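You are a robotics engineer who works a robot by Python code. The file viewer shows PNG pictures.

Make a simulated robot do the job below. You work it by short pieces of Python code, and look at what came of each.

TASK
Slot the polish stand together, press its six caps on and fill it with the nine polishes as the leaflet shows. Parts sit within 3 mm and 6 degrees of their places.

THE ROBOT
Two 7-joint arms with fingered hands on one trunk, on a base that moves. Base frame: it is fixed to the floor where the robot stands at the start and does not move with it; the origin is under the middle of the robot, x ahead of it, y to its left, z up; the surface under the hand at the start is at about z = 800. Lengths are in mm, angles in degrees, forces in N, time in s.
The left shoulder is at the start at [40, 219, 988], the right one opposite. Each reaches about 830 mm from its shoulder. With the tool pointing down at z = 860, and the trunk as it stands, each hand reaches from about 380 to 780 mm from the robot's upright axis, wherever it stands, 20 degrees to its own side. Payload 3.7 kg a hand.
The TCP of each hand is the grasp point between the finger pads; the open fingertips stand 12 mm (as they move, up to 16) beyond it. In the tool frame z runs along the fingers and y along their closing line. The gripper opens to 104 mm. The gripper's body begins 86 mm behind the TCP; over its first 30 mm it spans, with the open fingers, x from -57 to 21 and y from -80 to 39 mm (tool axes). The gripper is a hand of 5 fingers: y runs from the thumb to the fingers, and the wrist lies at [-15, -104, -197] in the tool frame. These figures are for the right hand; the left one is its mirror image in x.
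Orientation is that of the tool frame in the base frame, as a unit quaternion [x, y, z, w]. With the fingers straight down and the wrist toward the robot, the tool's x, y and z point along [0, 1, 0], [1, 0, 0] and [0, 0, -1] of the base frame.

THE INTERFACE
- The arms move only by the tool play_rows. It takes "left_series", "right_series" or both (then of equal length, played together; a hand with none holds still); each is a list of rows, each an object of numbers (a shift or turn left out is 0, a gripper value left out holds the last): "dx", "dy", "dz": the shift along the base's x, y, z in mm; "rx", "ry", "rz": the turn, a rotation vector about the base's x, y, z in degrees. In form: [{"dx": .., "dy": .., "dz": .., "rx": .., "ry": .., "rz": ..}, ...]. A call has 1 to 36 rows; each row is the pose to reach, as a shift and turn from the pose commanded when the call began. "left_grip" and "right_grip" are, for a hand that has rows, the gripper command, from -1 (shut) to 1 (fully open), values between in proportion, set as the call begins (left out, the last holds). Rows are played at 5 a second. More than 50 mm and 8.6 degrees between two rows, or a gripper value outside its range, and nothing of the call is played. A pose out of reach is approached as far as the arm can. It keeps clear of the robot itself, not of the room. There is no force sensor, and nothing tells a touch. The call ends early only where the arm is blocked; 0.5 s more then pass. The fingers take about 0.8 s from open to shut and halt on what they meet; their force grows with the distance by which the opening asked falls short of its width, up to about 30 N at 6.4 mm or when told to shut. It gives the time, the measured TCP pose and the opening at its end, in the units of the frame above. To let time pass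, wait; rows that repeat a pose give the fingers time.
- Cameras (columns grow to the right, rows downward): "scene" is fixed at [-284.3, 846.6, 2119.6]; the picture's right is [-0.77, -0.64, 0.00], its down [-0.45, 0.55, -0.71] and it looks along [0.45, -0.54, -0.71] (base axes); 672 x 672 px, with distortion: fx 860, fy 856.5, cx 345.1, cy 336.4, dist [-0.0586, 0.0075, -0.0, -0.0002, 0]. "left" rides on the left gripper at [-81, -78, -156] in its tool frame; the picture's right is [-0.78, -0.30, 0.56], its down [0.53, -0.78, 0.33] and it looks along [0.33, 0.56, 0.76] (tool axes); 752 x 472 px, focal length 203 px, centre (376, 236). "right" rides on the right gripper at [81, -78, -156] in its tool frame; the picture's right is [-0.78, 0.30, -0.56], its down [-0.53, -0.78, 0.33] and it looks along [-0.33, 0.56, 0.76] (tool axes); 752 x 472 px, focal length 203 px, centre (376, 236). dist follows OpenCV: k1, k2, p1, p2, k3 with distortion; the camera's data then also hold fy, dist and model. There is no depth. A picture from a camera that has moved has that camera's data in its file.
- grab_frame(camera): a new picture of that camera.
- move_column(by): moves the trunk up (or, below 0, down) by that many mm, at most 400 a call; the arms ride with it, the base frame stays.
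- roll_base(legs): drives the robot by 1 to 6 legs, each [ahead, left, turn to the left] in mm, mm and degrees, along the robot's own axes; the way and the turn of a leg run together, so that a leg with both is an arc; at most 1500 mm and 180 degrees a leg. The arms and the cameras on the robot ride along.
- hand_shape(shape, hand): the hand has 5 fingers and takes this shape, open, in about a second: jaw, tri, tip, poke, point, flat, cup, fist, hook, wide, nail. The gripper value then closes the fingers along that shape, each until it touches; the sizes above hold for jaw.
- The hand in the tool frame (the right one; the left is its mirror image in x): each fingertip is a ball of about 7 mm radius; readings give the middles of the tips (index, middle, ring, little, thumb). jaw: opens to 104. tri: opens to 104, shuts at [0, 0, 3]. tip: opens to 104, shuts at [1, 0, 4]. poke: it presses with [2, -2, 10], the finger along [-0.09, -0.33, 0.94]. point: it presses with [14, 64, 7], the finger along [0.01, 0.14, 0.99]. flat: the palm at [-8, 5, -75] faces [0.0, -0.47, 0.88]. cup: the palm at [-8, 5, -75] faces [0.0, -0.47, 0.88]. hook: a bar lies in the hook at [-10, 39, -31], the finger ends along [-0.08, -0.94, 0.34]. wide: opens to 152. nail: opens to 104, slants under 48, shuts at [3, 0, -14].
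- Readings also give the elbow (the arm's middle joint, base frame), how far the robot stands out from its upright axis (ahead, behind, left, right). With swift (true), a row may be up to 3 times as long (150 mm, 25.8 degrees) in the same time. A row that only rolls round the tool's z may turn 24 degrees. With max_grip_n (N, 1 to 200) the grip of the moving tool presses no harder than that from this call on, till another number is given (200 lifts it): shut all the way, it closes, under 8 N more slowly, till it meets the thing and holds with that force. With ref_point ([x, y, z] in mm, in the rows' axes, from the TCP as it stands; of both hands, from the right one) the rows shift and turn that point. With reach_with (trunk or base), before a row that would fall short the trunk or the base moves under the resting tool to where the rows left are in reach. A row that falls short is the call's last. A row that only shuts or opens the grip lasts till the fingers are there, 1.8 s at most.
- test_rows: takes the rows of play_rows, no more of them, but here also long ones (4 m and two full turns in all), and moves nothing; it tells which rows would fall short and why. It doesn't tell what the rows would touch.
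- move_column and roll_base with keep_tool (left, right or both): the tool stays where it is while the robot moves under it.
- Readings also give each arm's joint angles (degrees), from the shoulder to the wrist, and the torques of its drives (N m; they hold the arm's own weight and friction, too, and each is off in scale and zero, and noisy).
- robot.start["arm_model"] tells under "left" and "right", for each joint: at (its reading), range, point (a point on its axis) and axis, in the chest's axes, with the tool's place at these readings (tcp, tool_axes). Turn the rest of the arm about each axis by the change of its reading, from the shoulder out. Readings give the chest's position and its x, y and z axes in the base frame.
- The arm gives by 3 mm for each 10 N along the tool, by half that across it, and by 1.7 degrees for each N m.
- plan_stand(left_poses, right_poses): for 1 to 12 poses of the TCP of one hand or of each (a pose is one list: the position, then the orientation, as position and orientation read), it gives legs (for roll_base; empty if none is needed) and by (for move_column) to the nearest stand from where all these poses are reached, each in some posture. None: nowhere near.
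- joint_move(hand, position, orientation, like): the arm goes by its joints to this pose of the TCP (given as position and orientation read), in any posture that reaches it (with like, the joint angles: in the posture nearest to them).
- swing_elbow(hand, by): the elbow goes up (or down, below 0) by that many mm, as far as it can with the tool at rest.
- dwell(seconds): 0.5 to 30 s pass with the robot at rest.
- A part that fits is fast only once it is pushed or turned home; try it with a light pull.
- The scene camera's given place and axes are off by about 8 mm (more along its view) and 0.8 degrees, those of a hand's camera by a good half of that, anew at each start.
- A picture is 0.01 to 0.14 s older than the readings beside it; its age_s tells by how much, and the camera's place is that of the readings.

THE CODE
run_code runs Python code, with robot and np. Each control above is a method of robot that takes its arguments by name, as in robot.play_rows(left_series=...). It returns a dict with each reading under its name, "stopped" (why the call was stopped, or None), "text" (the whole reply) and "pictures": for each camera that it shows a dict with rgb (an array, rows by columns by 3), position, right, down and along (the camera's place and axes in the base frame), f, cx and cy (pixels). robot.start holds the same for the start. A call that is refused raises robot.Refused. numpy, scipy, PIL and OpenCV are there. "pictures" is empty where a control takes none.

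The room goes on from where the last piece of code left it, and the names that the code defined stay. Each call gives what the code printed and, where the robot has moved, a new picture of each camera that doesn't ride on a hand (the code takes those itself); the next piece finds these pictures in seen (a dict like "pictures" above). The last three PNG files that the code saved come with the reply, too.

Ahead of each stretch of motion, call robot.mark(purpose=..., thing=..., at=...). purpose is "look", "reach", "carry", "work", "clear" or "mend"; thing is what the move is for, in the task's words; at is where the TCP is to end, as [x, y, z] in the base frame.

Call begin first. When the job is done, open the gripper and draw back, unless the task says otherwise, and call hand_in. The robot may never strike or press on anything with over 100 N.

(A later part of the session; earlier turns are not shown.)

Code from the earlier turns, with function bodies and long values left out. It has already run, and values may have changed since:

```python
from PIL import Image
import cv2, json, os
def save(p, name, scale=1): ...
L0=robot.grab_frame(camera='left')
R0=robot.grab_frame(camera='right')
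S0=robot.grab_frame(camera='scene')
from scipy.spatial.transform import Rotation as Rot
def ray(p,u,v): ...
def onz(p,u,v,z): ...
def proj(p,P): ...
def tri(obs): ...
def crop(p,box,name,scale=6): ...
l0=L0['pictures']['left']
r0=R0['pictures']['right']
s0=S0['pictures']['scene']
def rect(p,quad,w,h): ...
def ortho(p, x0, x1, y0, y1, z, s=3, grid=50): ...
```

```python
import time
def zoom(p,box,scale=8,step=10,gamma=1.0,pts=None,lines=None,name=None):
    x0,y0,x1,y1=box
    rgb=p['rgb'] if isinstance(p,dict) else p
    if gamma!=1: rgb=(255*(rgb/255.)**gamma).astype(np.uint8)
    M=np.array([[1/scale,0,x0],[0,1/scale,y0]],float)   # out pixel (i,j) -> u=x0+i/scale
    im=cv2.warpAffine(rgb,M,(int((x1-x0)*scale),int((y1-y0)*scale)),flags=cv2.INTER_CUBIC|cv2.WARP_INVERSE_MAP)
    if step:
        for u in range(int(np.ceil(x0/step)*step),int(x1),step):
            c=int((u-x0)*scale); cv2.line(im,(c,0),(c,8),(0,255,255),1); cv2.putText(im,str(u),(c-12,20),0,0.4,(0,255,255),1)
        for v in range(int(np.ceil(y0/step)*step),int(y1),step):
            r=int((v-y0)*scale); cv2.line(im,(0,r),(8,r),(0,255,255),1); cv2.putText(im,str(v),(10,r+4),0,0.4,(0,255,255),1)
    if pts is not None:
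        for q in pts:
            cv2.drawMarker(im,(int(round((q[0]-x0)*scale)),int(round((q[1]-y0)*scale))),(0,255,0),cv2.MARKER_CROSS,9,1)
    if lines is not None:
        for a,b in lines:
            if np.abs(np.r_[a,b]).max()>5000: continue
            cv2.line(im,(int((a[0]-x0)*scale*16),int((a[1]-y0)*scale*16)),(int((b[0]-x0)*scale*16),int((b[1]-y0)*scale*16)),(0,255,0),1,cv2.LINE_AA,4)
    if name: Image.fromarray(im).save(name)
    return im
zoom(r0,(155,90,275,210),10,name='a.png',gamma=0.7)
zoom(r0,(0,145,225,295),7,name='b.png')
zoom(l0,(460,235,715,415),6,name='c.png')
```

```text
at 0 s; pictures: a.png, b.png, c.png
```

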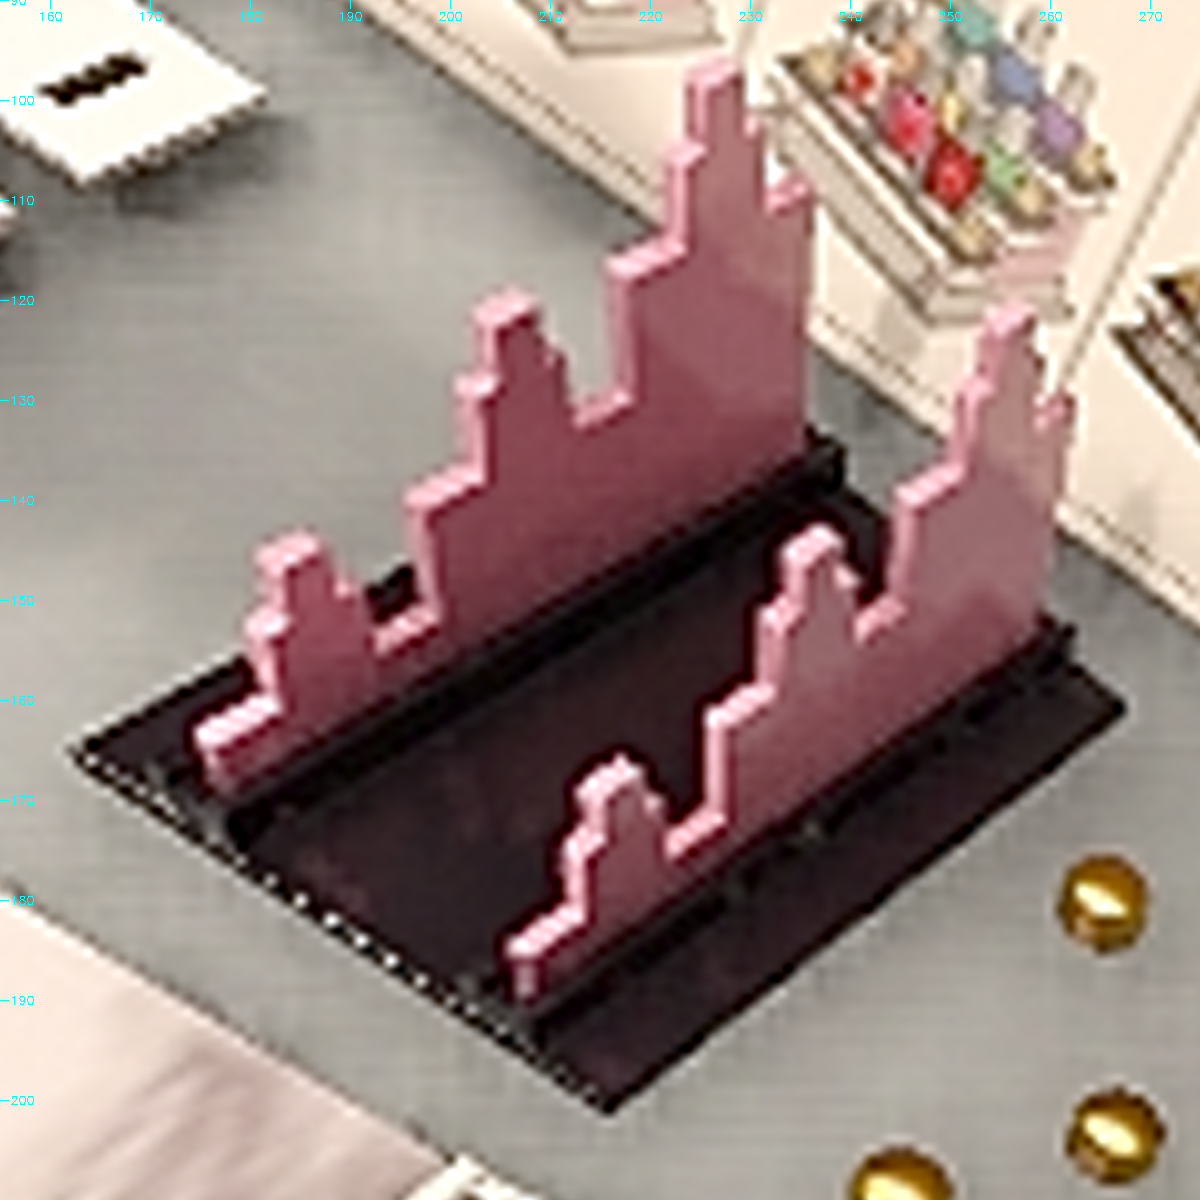

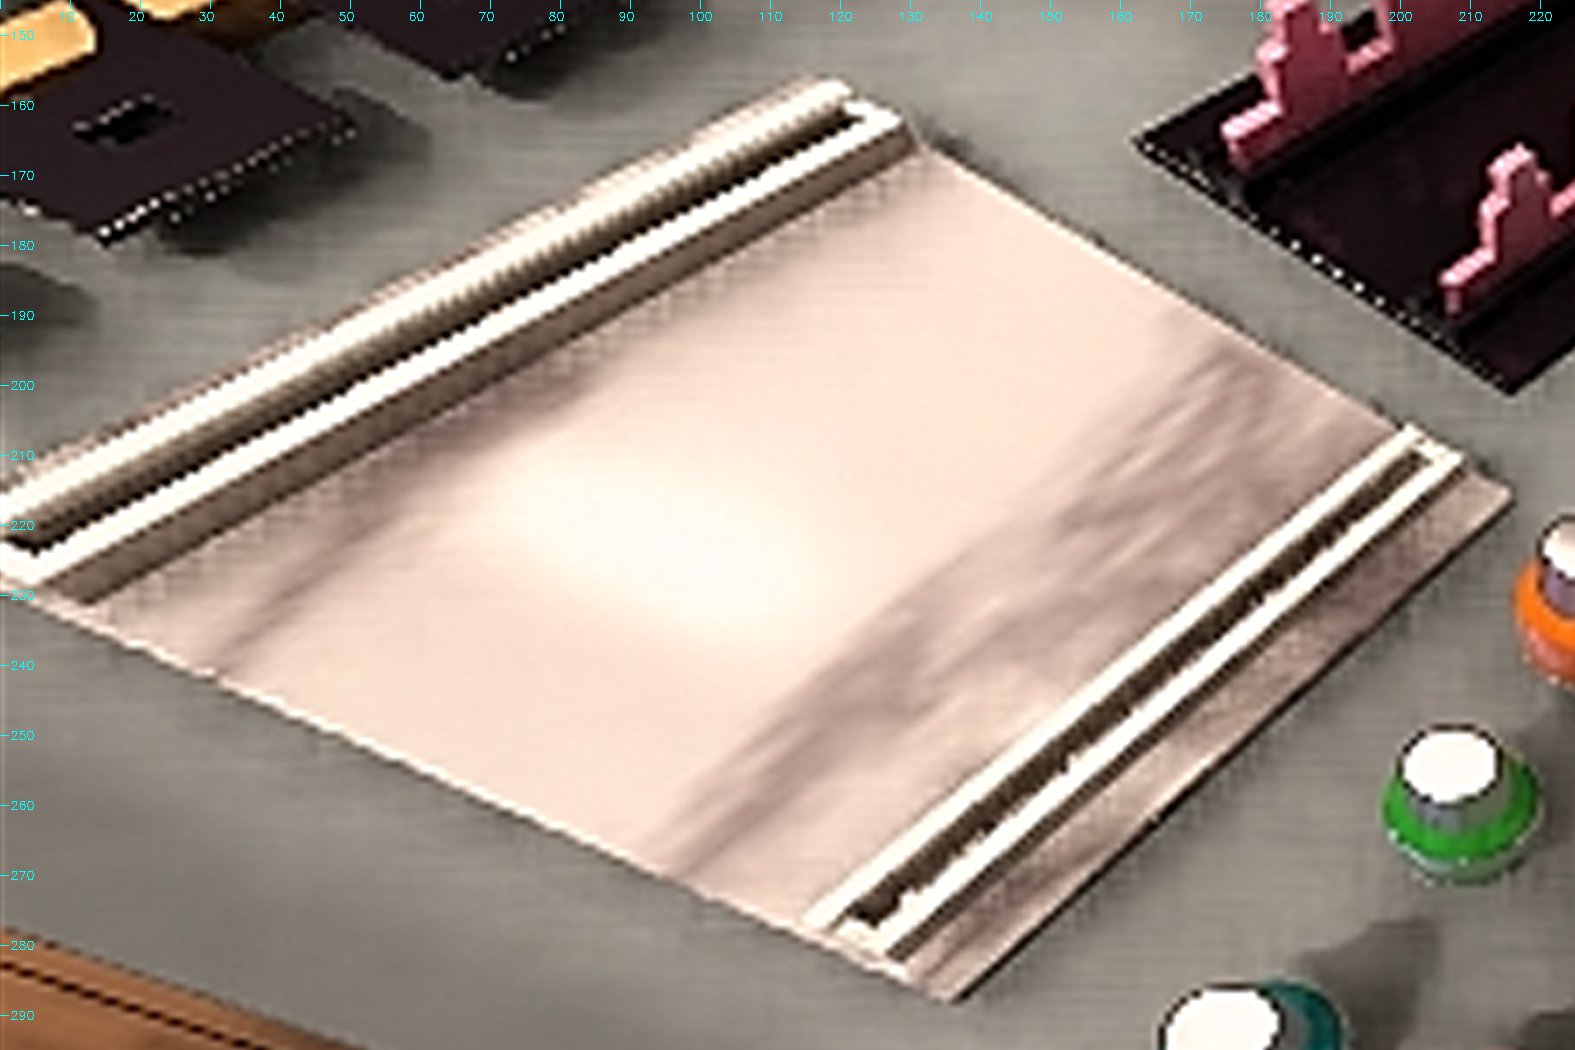

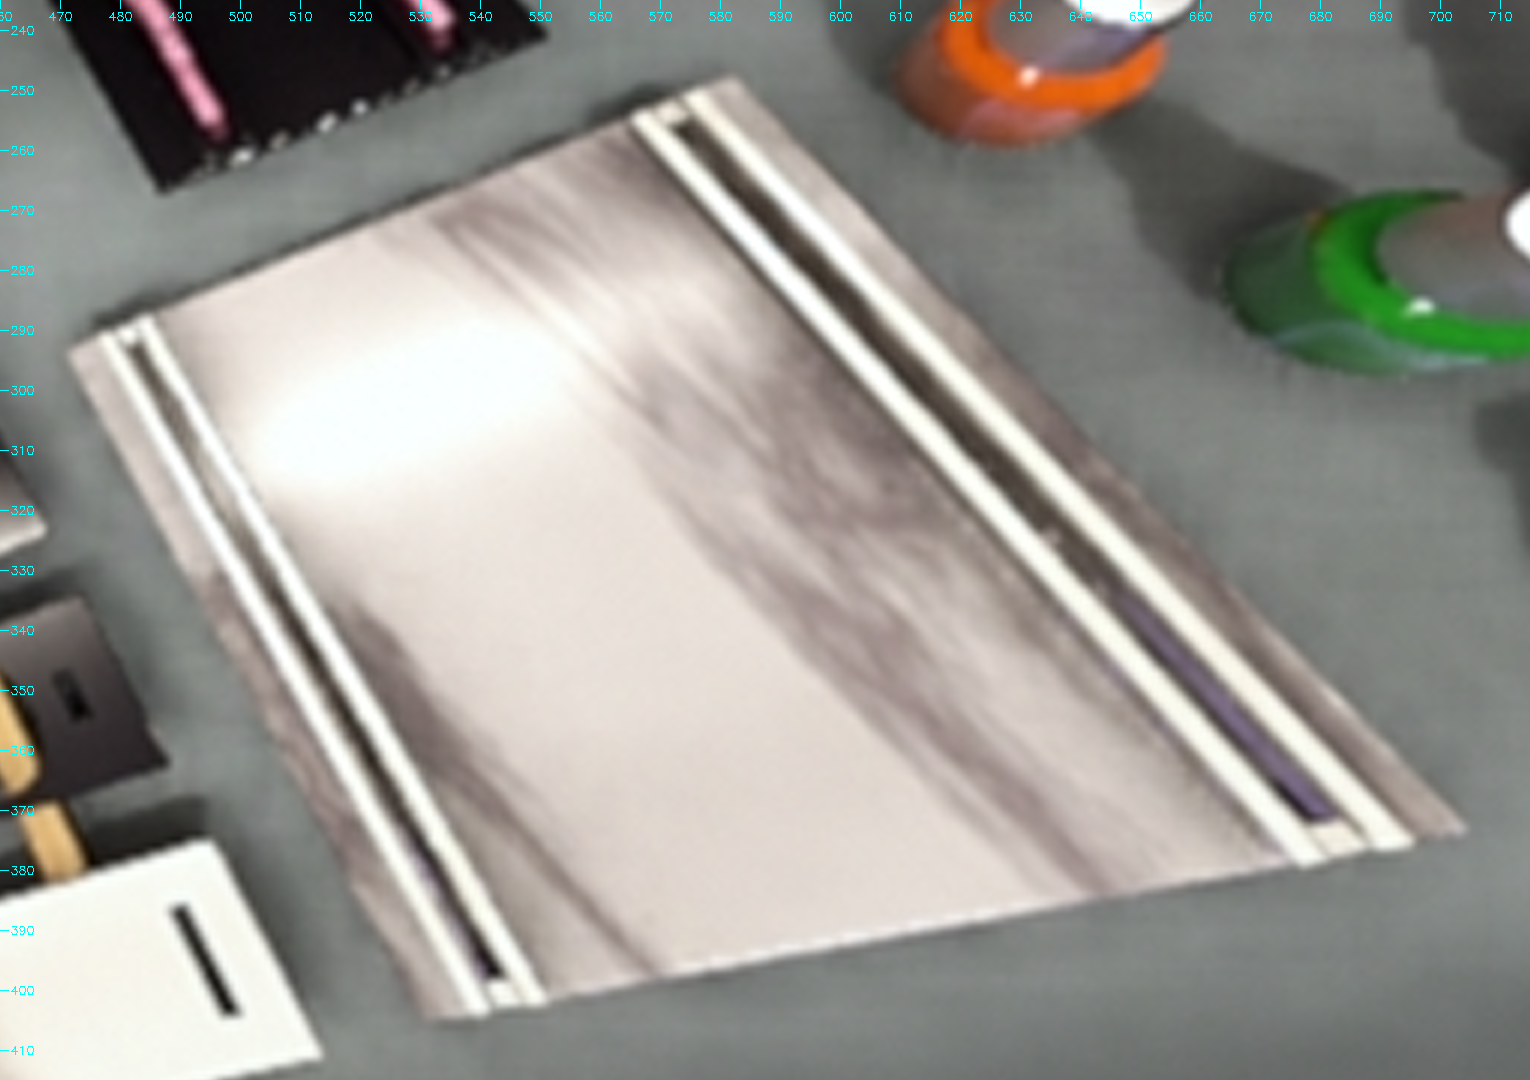

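```python
zoom(l0,(350,220,530,445),6,name='a.png',gamma=0.8)
zoom(r0,(0,20,200,190),7,name='b.png',gamma=0.8)
zoom(s0,(150,290,470,490),5,name='c.png',gamma=0.8)
```

```text
at 0 s; pictures: a.png, b.png, c.png
```

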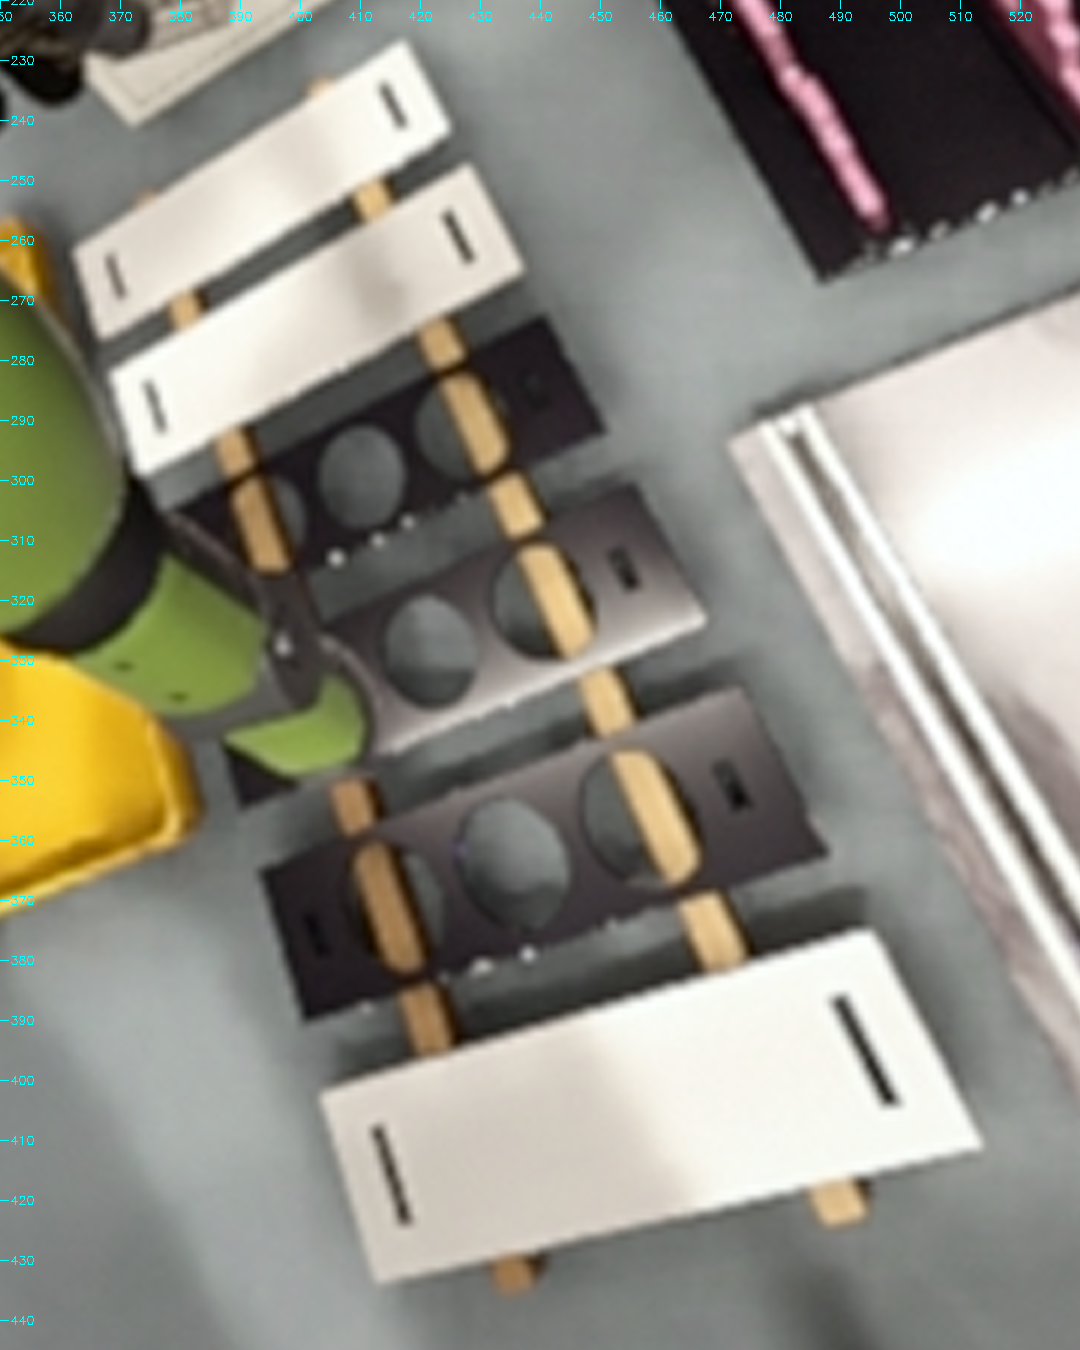

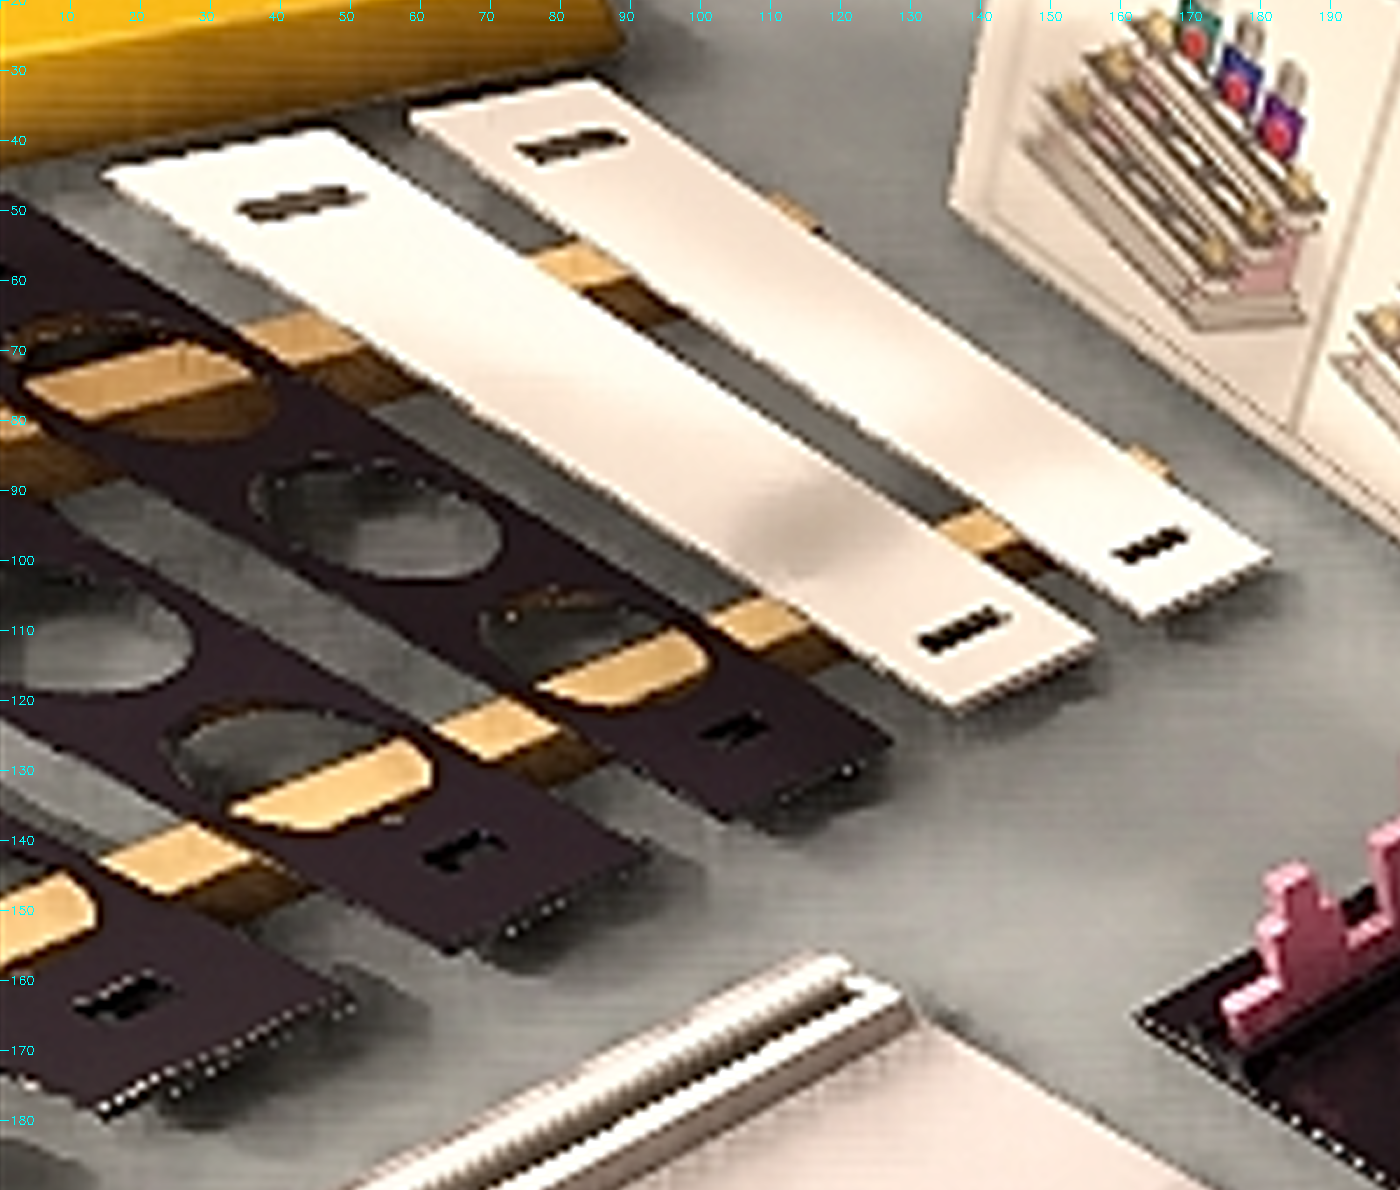

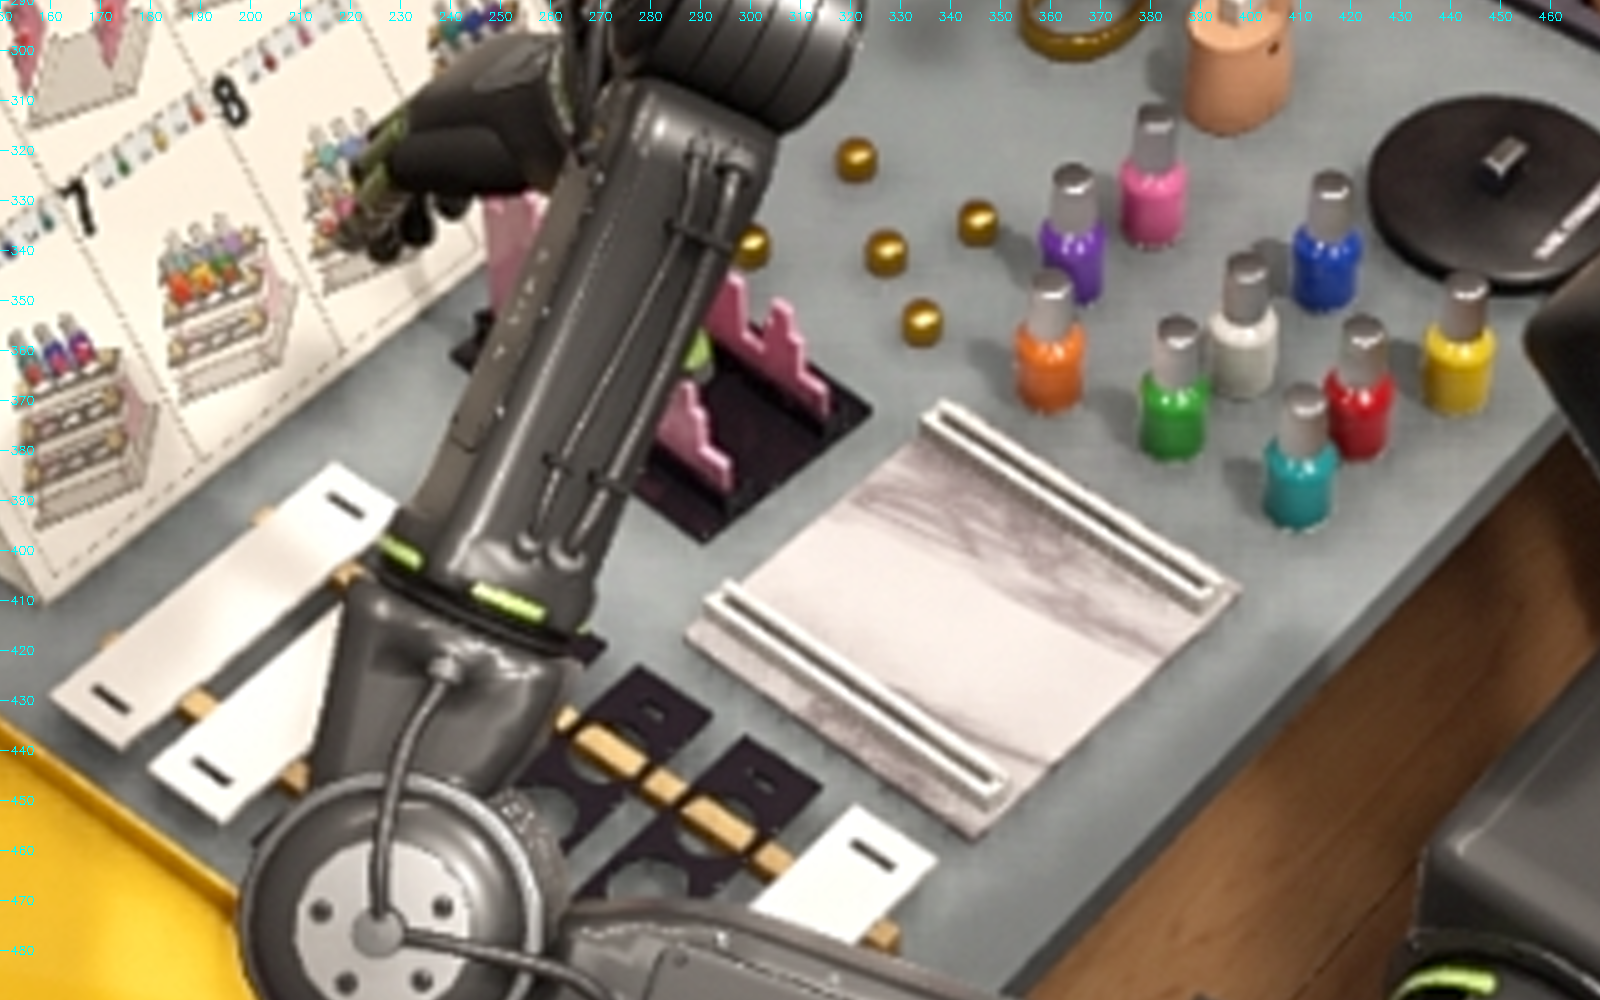

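```python
zoom(l0,(440,110,752,320),5,name='a.png',gamma=0.8)
zoom(r0,(155,165,335,350),7,name='b.png',gamma=0.8)
st=robot.start
def tipsworld(r,h):
    R=Rot.from_quat(r[h+'_orientation']); return R.apply(np.array(r[h+'_fingertips']))+np.array(r[h+'_position'])
a=zoom(l0,(320,185,430,365),6,gamma=0.6,pts=proj(l0,tipsworld(st,'left')))
b=zoom(r0,(322,185,432,365),6,gamma=0.6,pts=proj(r0,tipsworld(st,'right')))
Image.fromarray(np.hstack([a,b])).save('c.png')
print(L0.keys())
```

```text
dict_keys(['stopped', 'text', 'taken', 'pictures'])
at 0 s; pictures: a.png, b.png, c.png
```

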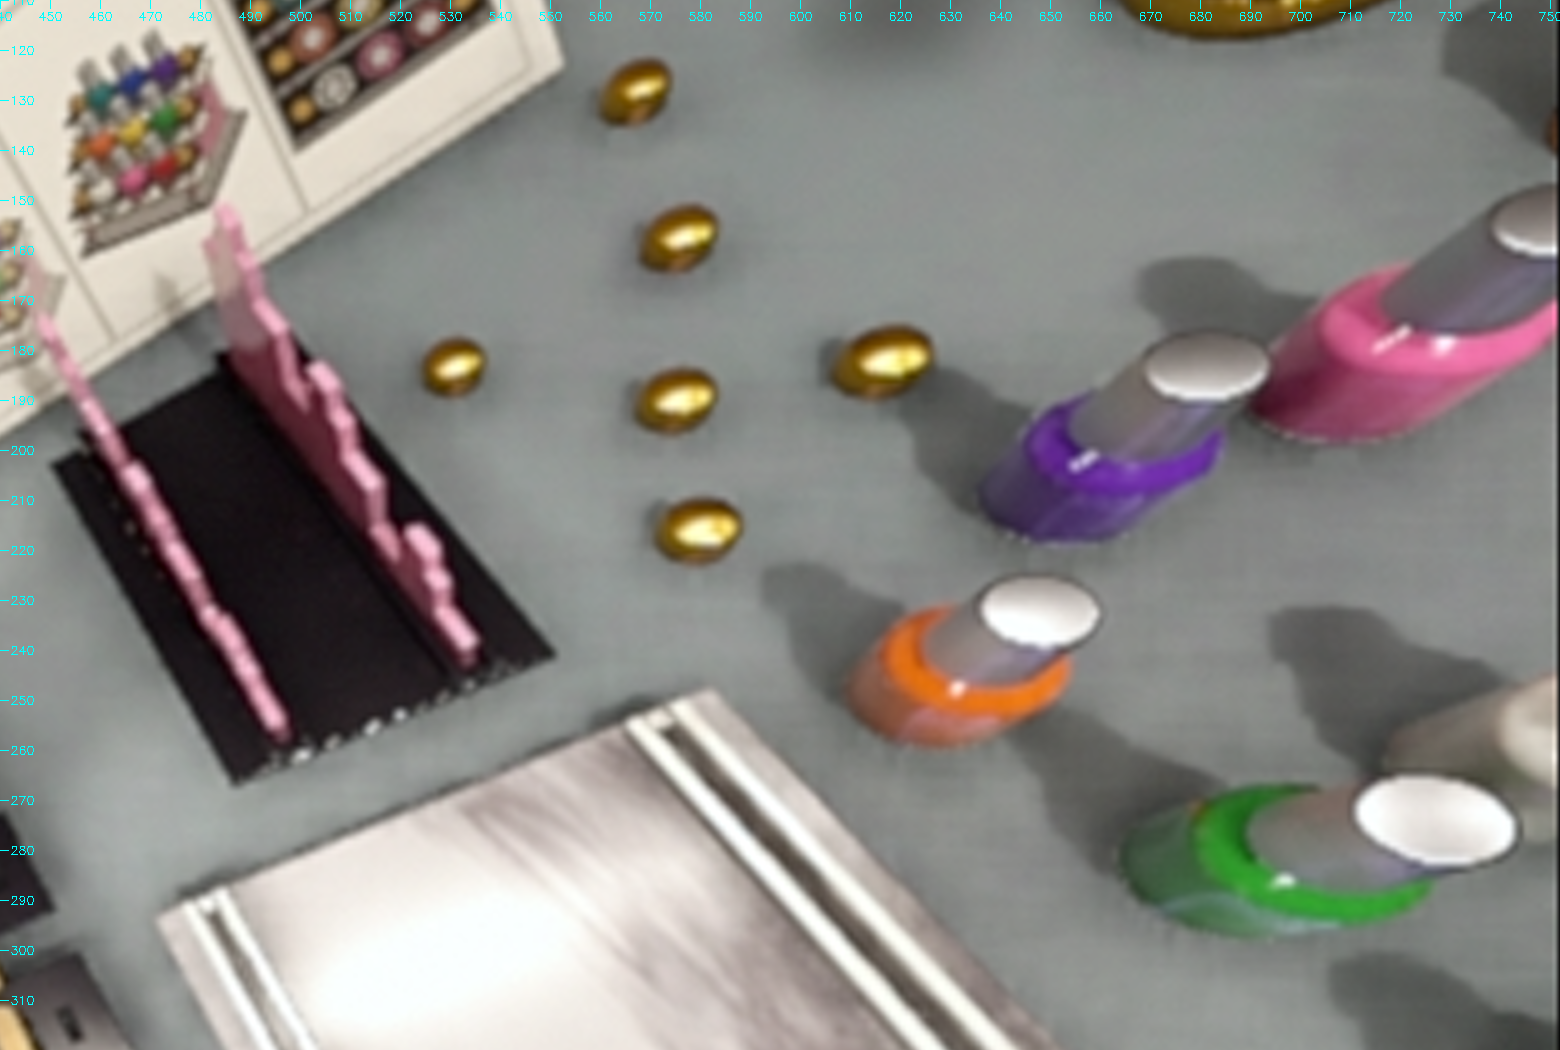

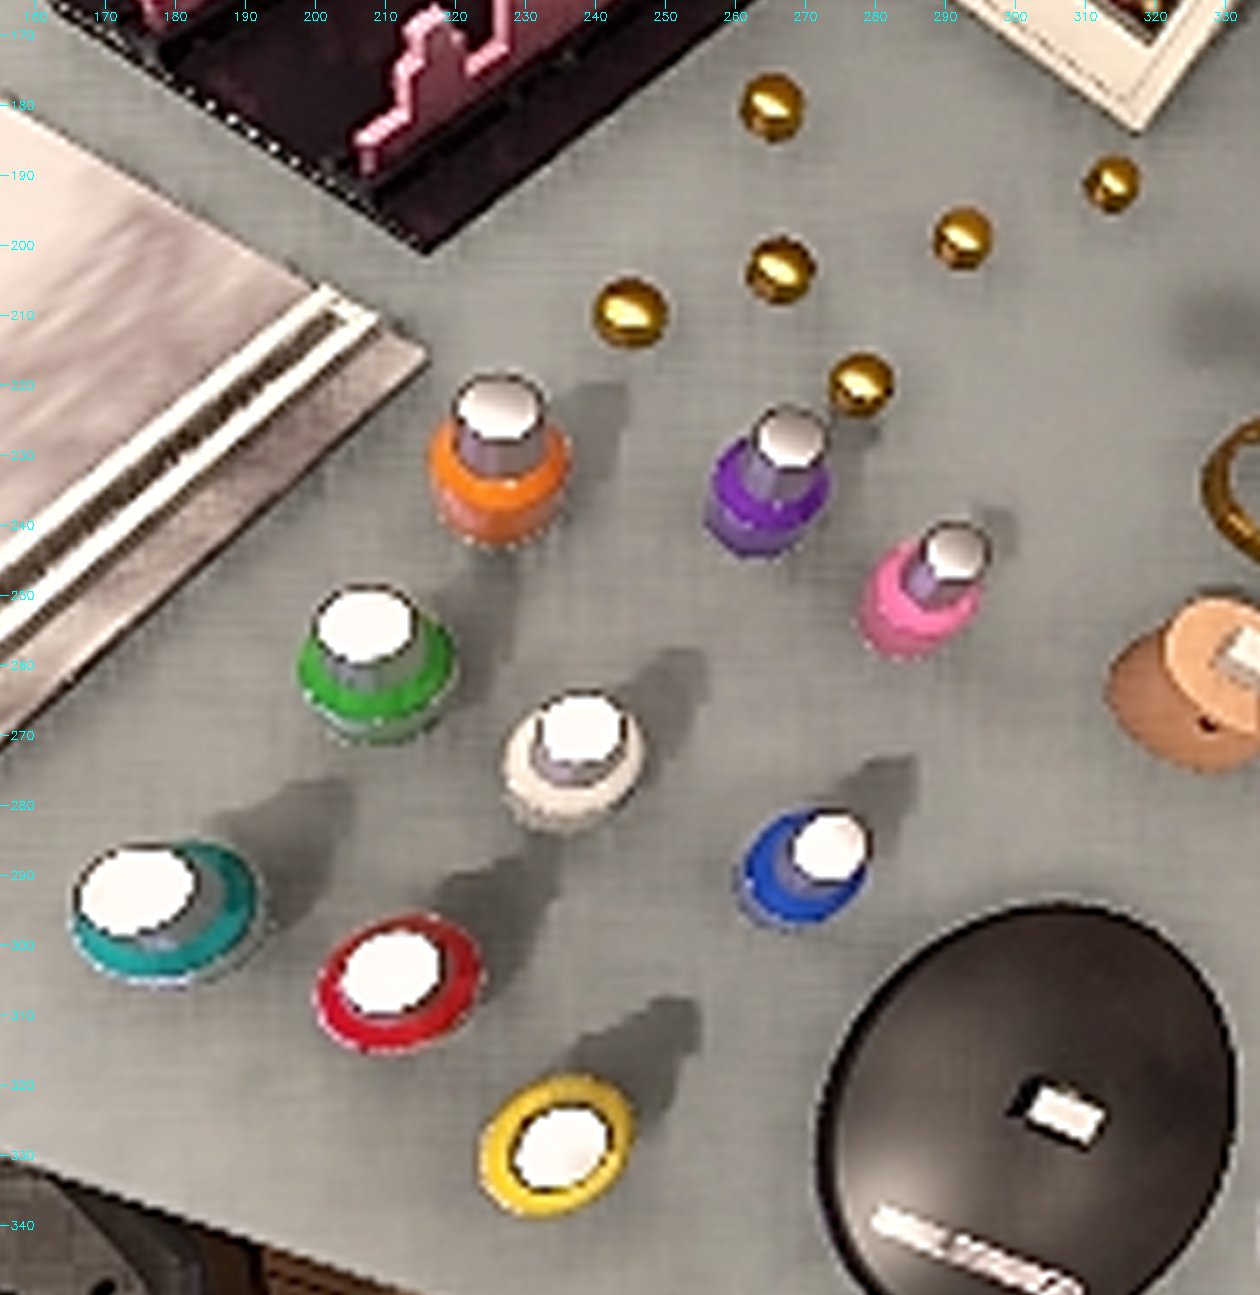

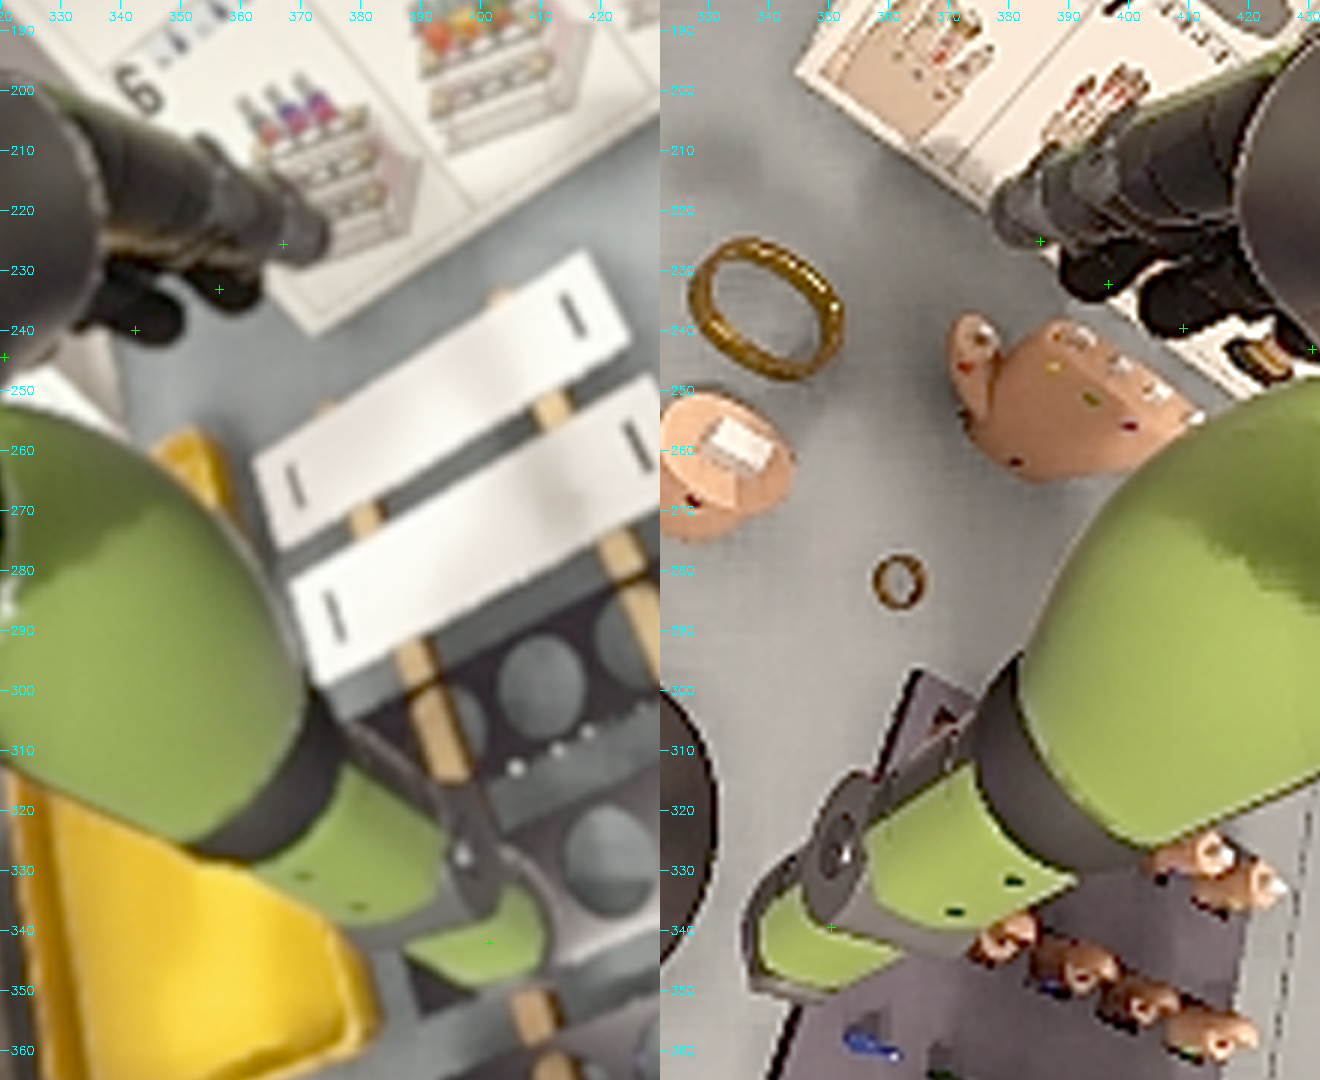

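```python
from scipy.optimize import least_squares
FR={}
def addframe(name,cam,p,r=None):
    q=dict(p); q['cam']=cam; q['name']=name
    if r is not None and cam!='scene':
        q['tcp']=np.array(r[cam+'_position'],float); q['quat']=np.array(r[cam+'_orientation'],float); q['tips']=np.array(r[cam+'_fingertips'],float); q['width']=r[cam+'_width']
    FR[name]=q; return q
addframe('l0','left',l0,st); addframe('r0','right',r0,st); addframe('s0','scene',s0)
def corr(p,c):
    Rm=np.stack([p['right'],p['down'],p['along']],1)
    U,_,Vt=np.linalg.svd(Rm); Rm=U@Vt
    q=dict(p); q['position']=p['position']+Rm@c[:3]
    R2=Rm@Rot.from_rotvec(np.radians(c[3:6])).as_matrix()
    q['right'],q['down'],q['along']=R2.T
    if p['cam']!='scene': q['cx']=p['cx']-.5; q['cy']=p['cy']-.5
    return q
def Z(box,s): return lambda X,Y:(box[0]+X/s,box[1]+Y/s)
la=Z((350,220),6); lb=Z((440,110),5); lc=Z((460,235),6)
ra=Z((0,20),7); rb=Z((155,165),7); rc=Z((155,90),10); rd=Z((0,145),7)
sa=Z((150,290),5)
OBS={
'w3_sl':dict(l0=la(115,276),r0=ra(570,146),s0=sa(111,699)),
'w3_sr':dict(l0=la(394,105),r0=ra(1151,545),s0=sa(346,506)),
'w2_sl':dict(l0=la(155,407),r0=ra(298,203),s0=sa(212,771)),
'w2_sr':dict(l0=la(458,237),r0=ra(962,631)),
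'w1_sr':dict(l0=la(866,1050),s0=sa(873,855)),
'k1_sr':dict(l0=la(732,785),r0=ra(124,997),s0=sa(761,778)),
'k2_sr':dict(l0=la(623,569),r0=ra(462,851),s0=sa(652,712)),
'k3_sr':dict(l0=la(537,387),r0=ra(733,730)),
'w3_bl':dict(l0=la(73,248),r0=ra(592,79),s0=sa(49,694)),
'w3_br':dict(l0=la(405,39),r0=ra(1272,553),s0=sa(335,462)),
'w1_fr':dict(l0=la(984,1147),s0=sa(938,859)),
'w1_br':dict(l0=la(872,927),s0=sa(858,804)),
'B_bl':dict(l0=lc(66,351),s0=sa(685,634)),
'B_br':dict(l0=lc(737,75),r0=rd(1513,491)),
'B_fr':dict(l0=lc(1468,829),r0=rd(952,999),s0=sa(1241,588)),
'B_fl':dict(l0=lc(425,1021),s0=sa(974,835)),
'H_fl':dict(l0=lb(234,786),r0=rc(70,752),s0=sa(705,541)),
'H_fr':dict(l0=lb(556,656),r0=rc(610,1110),s0=sa(872,408)),
'LF_bl':dict(l0=la(134,127),r0=ra(948,206),s0=sa(45,604)),
'LF_br':dict(l0=lb(565,63),r0=rb(1139,132)),
'c1':dict(l0=lb(454,367),r0=rb(772,107)),
'c2':dict(l0=lb(636,93),r0=rb(1112,184)),
'c3':dict(l0=lb(679,238),r0=rb(963,239),s0=sa(857,160)),
'c4':dict(l0=lb(678,401),r0=rb(781,270),s0=sa(886,253)),
'c5':dict(l0=lb(883,362),r0=rb(861,384),s0=sa(978,223)),
'c6':dict(l0=lb(698,530),r0=rb(631,313),s0=sa(922,324)),
'orange':dict(l0=lb(1040,610),r0=rb(499,407),s0=sa(1052,283)),
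'green':dict(l0=lb(1436,819),r0=rb(365,624),s0=sa(1180,331)),
'purple':dict(l0=lb(1207,366),r0=rb(791,437),s0=sa(1074,179)),
'pink':dict(r0=rb(956,551),s0=sa(1156,118)),
'white':dict(r0=rb(581,728),s0=sa(1246,267)),
'blue':dict(r0=rb(831,847),s0=sa(1332,185)),
'teal':dict(r0=rb(135,889),s0=sa(1306,398)),
'red':dict(r0=rb(391,972),s0=sa(1365,330)),
'yellow':dict(r0=rb(563,1147),s0=sa(1469,287)),
'sL_t3':dict(l0=lb(44,322),r0=rc(712,70)),
'sR_t3':dict(l0=lb(227,212),r0=rc(1008,316)),
'sL_t2':dict(l0=lb(134,475),r0=rc(503,304)),
'sR_t2':dict(l0=lb(323,374),r0=rc(812,542)),
'sL_t1':dict(l0=lb(220,620),r0=rc(288,549),s0=sa(688,387)),
'sR_t1':dict(l0=lb(421,536),r0=rc(606,777),s0=sa(780,304)),
}
GROUP={'strip':[k for k in OBS if k[0] in 'wk' and k[1] in '123'],'bt':['B_bl','B_br','B_fr','B_fl'],'cap':['c%d'%i for i in range(1,7)],
 'bot':['orange','green','purple','pink','white','blue','teal','red','yellow'],'LF':['LF_bl','LF_br']}
CAL={c:np.zeros(6) for c in ('left','right','scene')}
def ba(OBS):
    keys=list(OBS); X0=np.array([tri([(FR[f],*uv) for f,uv in OBS[k].items()])[0] for k in keys])
    def res(x):
        cal={c:x[6*i:6*i+6] for i,c in enumerate(CAL)}; X=x[18:].reshape(-1,3)
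        fr={f:corr(FR[f],cal[FR[f]['cam']]) for f in FR}
        r=[]
        for k,P in zip(keys,X):
            for f,uv in OBS[k].items(): r+=list((proj(fr[f],P)-uv)/0.4)
        for c in cal:
            r+=list(cal[c][:3]/(3 if c!='scene' else 7))+list(cal[c][3:]/(0.35 if c!='scene' else 0.6))
        for g,ks in GROUP.items():
            z=np.array([X[keys.index(k),2] for k in ks]); r+=list((z-z.mean())/0.3)
        return np.array(r)
    s=least_squares(res,np.r_[np.zeros(18),X0.ravel()],loss='soft_l1')
    return s,keys
s,keys=ba(OBS)
print(np.sqrt(np.mean(s.fun**2)))
for i,c in enumerate(CAL): CAL[c]=s.x[6*i:6*i+6]; print(c,CAL[c].round(2))
PT=dict(zip(keys,s.x[18:].reshape(-1,3)))
for k in keys: print(k,PT[k].round(1),[ (proj(corr(FR[f],CAL[FR[f]['cam']]),PT[k])-uv).round(1).tolist() for f,uv in OBS[k].items()])
```

```text
0.653703216664468
left [-4.84  1.46 -1.63  0.2  -0.43 -0.46]
right [ 0.61  1.6   5.79 -0.11  0.26 -0.21]
scene [-1.78 -1.95  1.16 -0.11  0.86  0.51]
w3_sl [621.  237.8 815.4] [[-0.0, -0.1], [0.0, -0.1], [0.2, 0.1]]
w3_sr [620.  109.3 815.4] [[-0.2, -0.0], [-0.0, 0.0], [0.1, -0.0]]
w2_sl [565.6 238.1 815.4] [[-0.0, -0.2], [-0.1, 0.1], [0.0, 0.0]]
w2_sr [564.9 109.5 815.4] [[0.1, -0.2], [-0.1, -0.0]]
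w1_sr [344.4 110.8 815.4] [[-0.1, 0.0], [0.1, -0.1]]
k1_sr [399.7 111.1 815.6] [[-0.2, 0.1], [0.2, 0.3], [-0.1, 0.6]]
k2_sr [454.9 110.7 815.3] [[0.0, 0.0], [-0.1, -0.0], [0.0, -0.5]]
k3_sr [509.7 109.9 815.4] [[-0.4, 0.3], [0.2, 0.2]]
w3_bl [641.6 251.5 815.4] [[0.3, -0.0], [0.0, -0.1], [-0.0, 0.1]]
w3_br [640.8  94.8 815.4] [[-0.2, -0.1], [-0.2, 0.3], [-0.0, -0.3]]
w1_fr [324.2  97.2 815.4] [[-0.0, -0.0], [0.1, -0.0]]
w1_br [364.7  96.2 815.4] [[0.1, 0.1], [-0.3, -0.2]]
B_bl [475.1  69.6 807.1] [[0.1, 0.1], [-0.2, -0.1]]
B_br [468.8 -94.2 807.1] [[-0.2, -0.1], [-0.0, 0.6]]
B_fr [317.6 -87.6 807. ] [[0.0, -0.1], [-0.2, -0.2], [0.3, -0.2]]
B_fl [324.3  75.8 807.1] [[0.1, -0.1], [-0.1, 0.2]]
H_fl [503.5  25.1 802.4] [[0.0, 0.0], [-0.1, 0.1], [-0.2, -0.1]]
H_fr [496.7 -73.7 800.6] [[0.1, -0.4], [-0.1, -0.1], [0.2, 0.5]]
LF_bl [685.7 214.9 802.7] [[-0.2, -0.4], [-0.1, 0.1], [0.1, 0.0]]
LF_br [ 678.6 -207.5  802.8] [[-0.1, 0.1], [0.1, 0.1]]
c1 [ 596.4 -111.9  804.3] [[-0.0, -0.0], [-0.0, 0.1]]
c2 [ 650.3 -209.9  804.3] [[0.1, 0.0], [0.0, -0.1]]
c3 [ 594.7 -181.4  804.3] [[0.1, -0.0], [0.0, -0.1], [-0.2, 0.1]]
c4 [ 547.7 -145.3  804.3] [[-0.1, -0.2], [-0.1, 0.1], [0.2, 0.2]]
c5 [ 528.6 -184.   804.3] [[0.0, -0.1], [-0.0, 0.0], [-0.0, 0.2]]
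c6 [ 510.  -122.3  804.3] [[0.1, -0.1], [-0.2, -0.0], [-0.0, -0.0]]
orange [ 446.5 -128.6  865. ] [[-0.0, 0.0], [0.0, 0.0], [0.0, 0.0]]
green [ 390.2 -139.   865. ] [[0.0, 0.1], [0.1, 0.0], [-0.3, 0.1]]
purple [ 476.6 -182.8  865. ] [[-0.1, -0.1], [-0.2, 0.1], [0.2, -0.1]]
pink [ 472.2 -233.3  865. ] [[-0.0, 0.0], [-0.0, -0.1]]
white [ 390.3 -185.9  864.9] [[-0.1, -0.1], [0.2, -0.1]]
blue [ 390.6 -247.   865. ] [[-0.1, -0.1], [0.1, -0.1]]
teal [ 328.6 -140.6  865. ] [[0.1, -0.0], [0.0, 0.3]]
red [ 331.8 -186.2  865. ] [[0.1, -0.0], [0.0, 0.2]]
yellow [ 313.9 -233.6  864.9] [[-0.1, 0.2], [-0.2, -0.4]]
sL_t3 [624.6  -5.3 919.4] [[0.1, 0.3], [0.2, -0.2]]
sR_t3 [619.6 -61.6 919.3] [[0.0, 0.0], [0.0, -0.1]]
sL_t2 [578.3  -1.7 889.7] [[0.0, 0.1], [0.1, -0.1]]
sR_t2 [573.8 -57.9 889.5] [[0.0, 0.0], [0.0, -0.0]]
sL_t1 [533.1   3.1 856.9] [[0.2, 2.4], [0.1, 0.0], [-1.9, -0.6]]
sR_t1 [527.7 -54.2 860.2] [[-0.0, 0.3], [0.4, -0.4], [0.3, 0.0]]
at 0 s; pictures: none, as the robot has not moved
```

```python
def C(f):
    p=FR[f] if isinstance(f,str) else f
    return corr(p,CAL[p['cam']])
def planeview(p,O,a,b,ar,br,s=6,grid=10,gamma=1.0,polys=None):
    # image: right = a, up = b
    O=np.array(O,float); a=np.array(a,float); b=np.array(b,float)
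    W=int((ar[1]-ar[0])*s); H=int((br[1]-br[0])*s)
    A,B=np.meshgrid(ar[0]+np.arange(W)/s,br[1]-np.arange(H)/s)
    P=O+A[...,None]*a+B[...,None]*b
    uv=proj(p,P.reshape(-1,3)).reshape(H,W,2).astype(np.float32)
    rgb=(255*(p['rgb']/255.)**gamma).astype(np.uint8)
    im=np.ascontiguousarray(cv2.remap(rgb,uv[...,0],uv[...,1],cv2.INTER_CUBIC))
    if grid:
        for x in np.arange(np.ceil(ar[0]/grid)*grid,ar[1],grid):
            c=int((x-ar[0])*s); cv2.putText(im,str(int(x)),(c-10,12),0,0.38,(0,255,255),1)
            for y in np.arange(np.ceil(br[0]/grid)*grid,br[1],grid):
                cv2.drawMarker(im,(c,int((br[1]-y)*s)),(0,255,255),cv2.MARKER_CROSS,4,1)
        for y in np.arange(np.ceil(br[0]/grid)*grid,br[1],grid):
            cv2.putText(im,str(int(y)),(2,int((br[1]-y)*s)+4),0,0.38,(0,255,255),1)
    if polys is not None:
        for pl in polys:
            q=np.array([[(x-ar[0])*s*16,(br[1]-y)*s*16] for x,y in pl]).astype(np.int32)
            cv2.polylines(im,[q],True,(0,255,0),1,cv2.LINE_AA,4)
    return im
def sv(im,n): Image.fromarray(im).save(n)
d=PT['sL_t3']-PT['sL_t2']; d[2]=0; d/=np.linalg.norm(d); print(np.degrees(np.arctan2(d[1],d[0])))
n=np.array([-d[1],d[0],0])
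O=PT['sL_t2'].copy(); O[2]=800
sv(planeview(C('r0'),O-2*n,d,[0,0,1],(-85,85),(-5,130),7,gamma=0.8),'a.png')
yb=np.radians(-2.3); bx=np.array([np.cos(yb),np.sin(yb),0]); by=np.array([-np.sin(yb),np.cos(yb),0])
Bc=np.mean([PT[k] for k in GROUP['bt']],0); print(Bc)
sv(planeview(C('l0'),[Bc[0],Bc[1],815],-by,bx,(-95,95),(-90,90),6),'b.png')
sv(planeview(C('r0'),[Bc[0],Bc[1],815],-by,bx,(-95,95),(-90,90),6),'c.png')
```

```text
-4.461848305087755
[396.44765222  -9.09939476 807.07923554]
at 0 s; pictures: a.png, b.png, c.png
```

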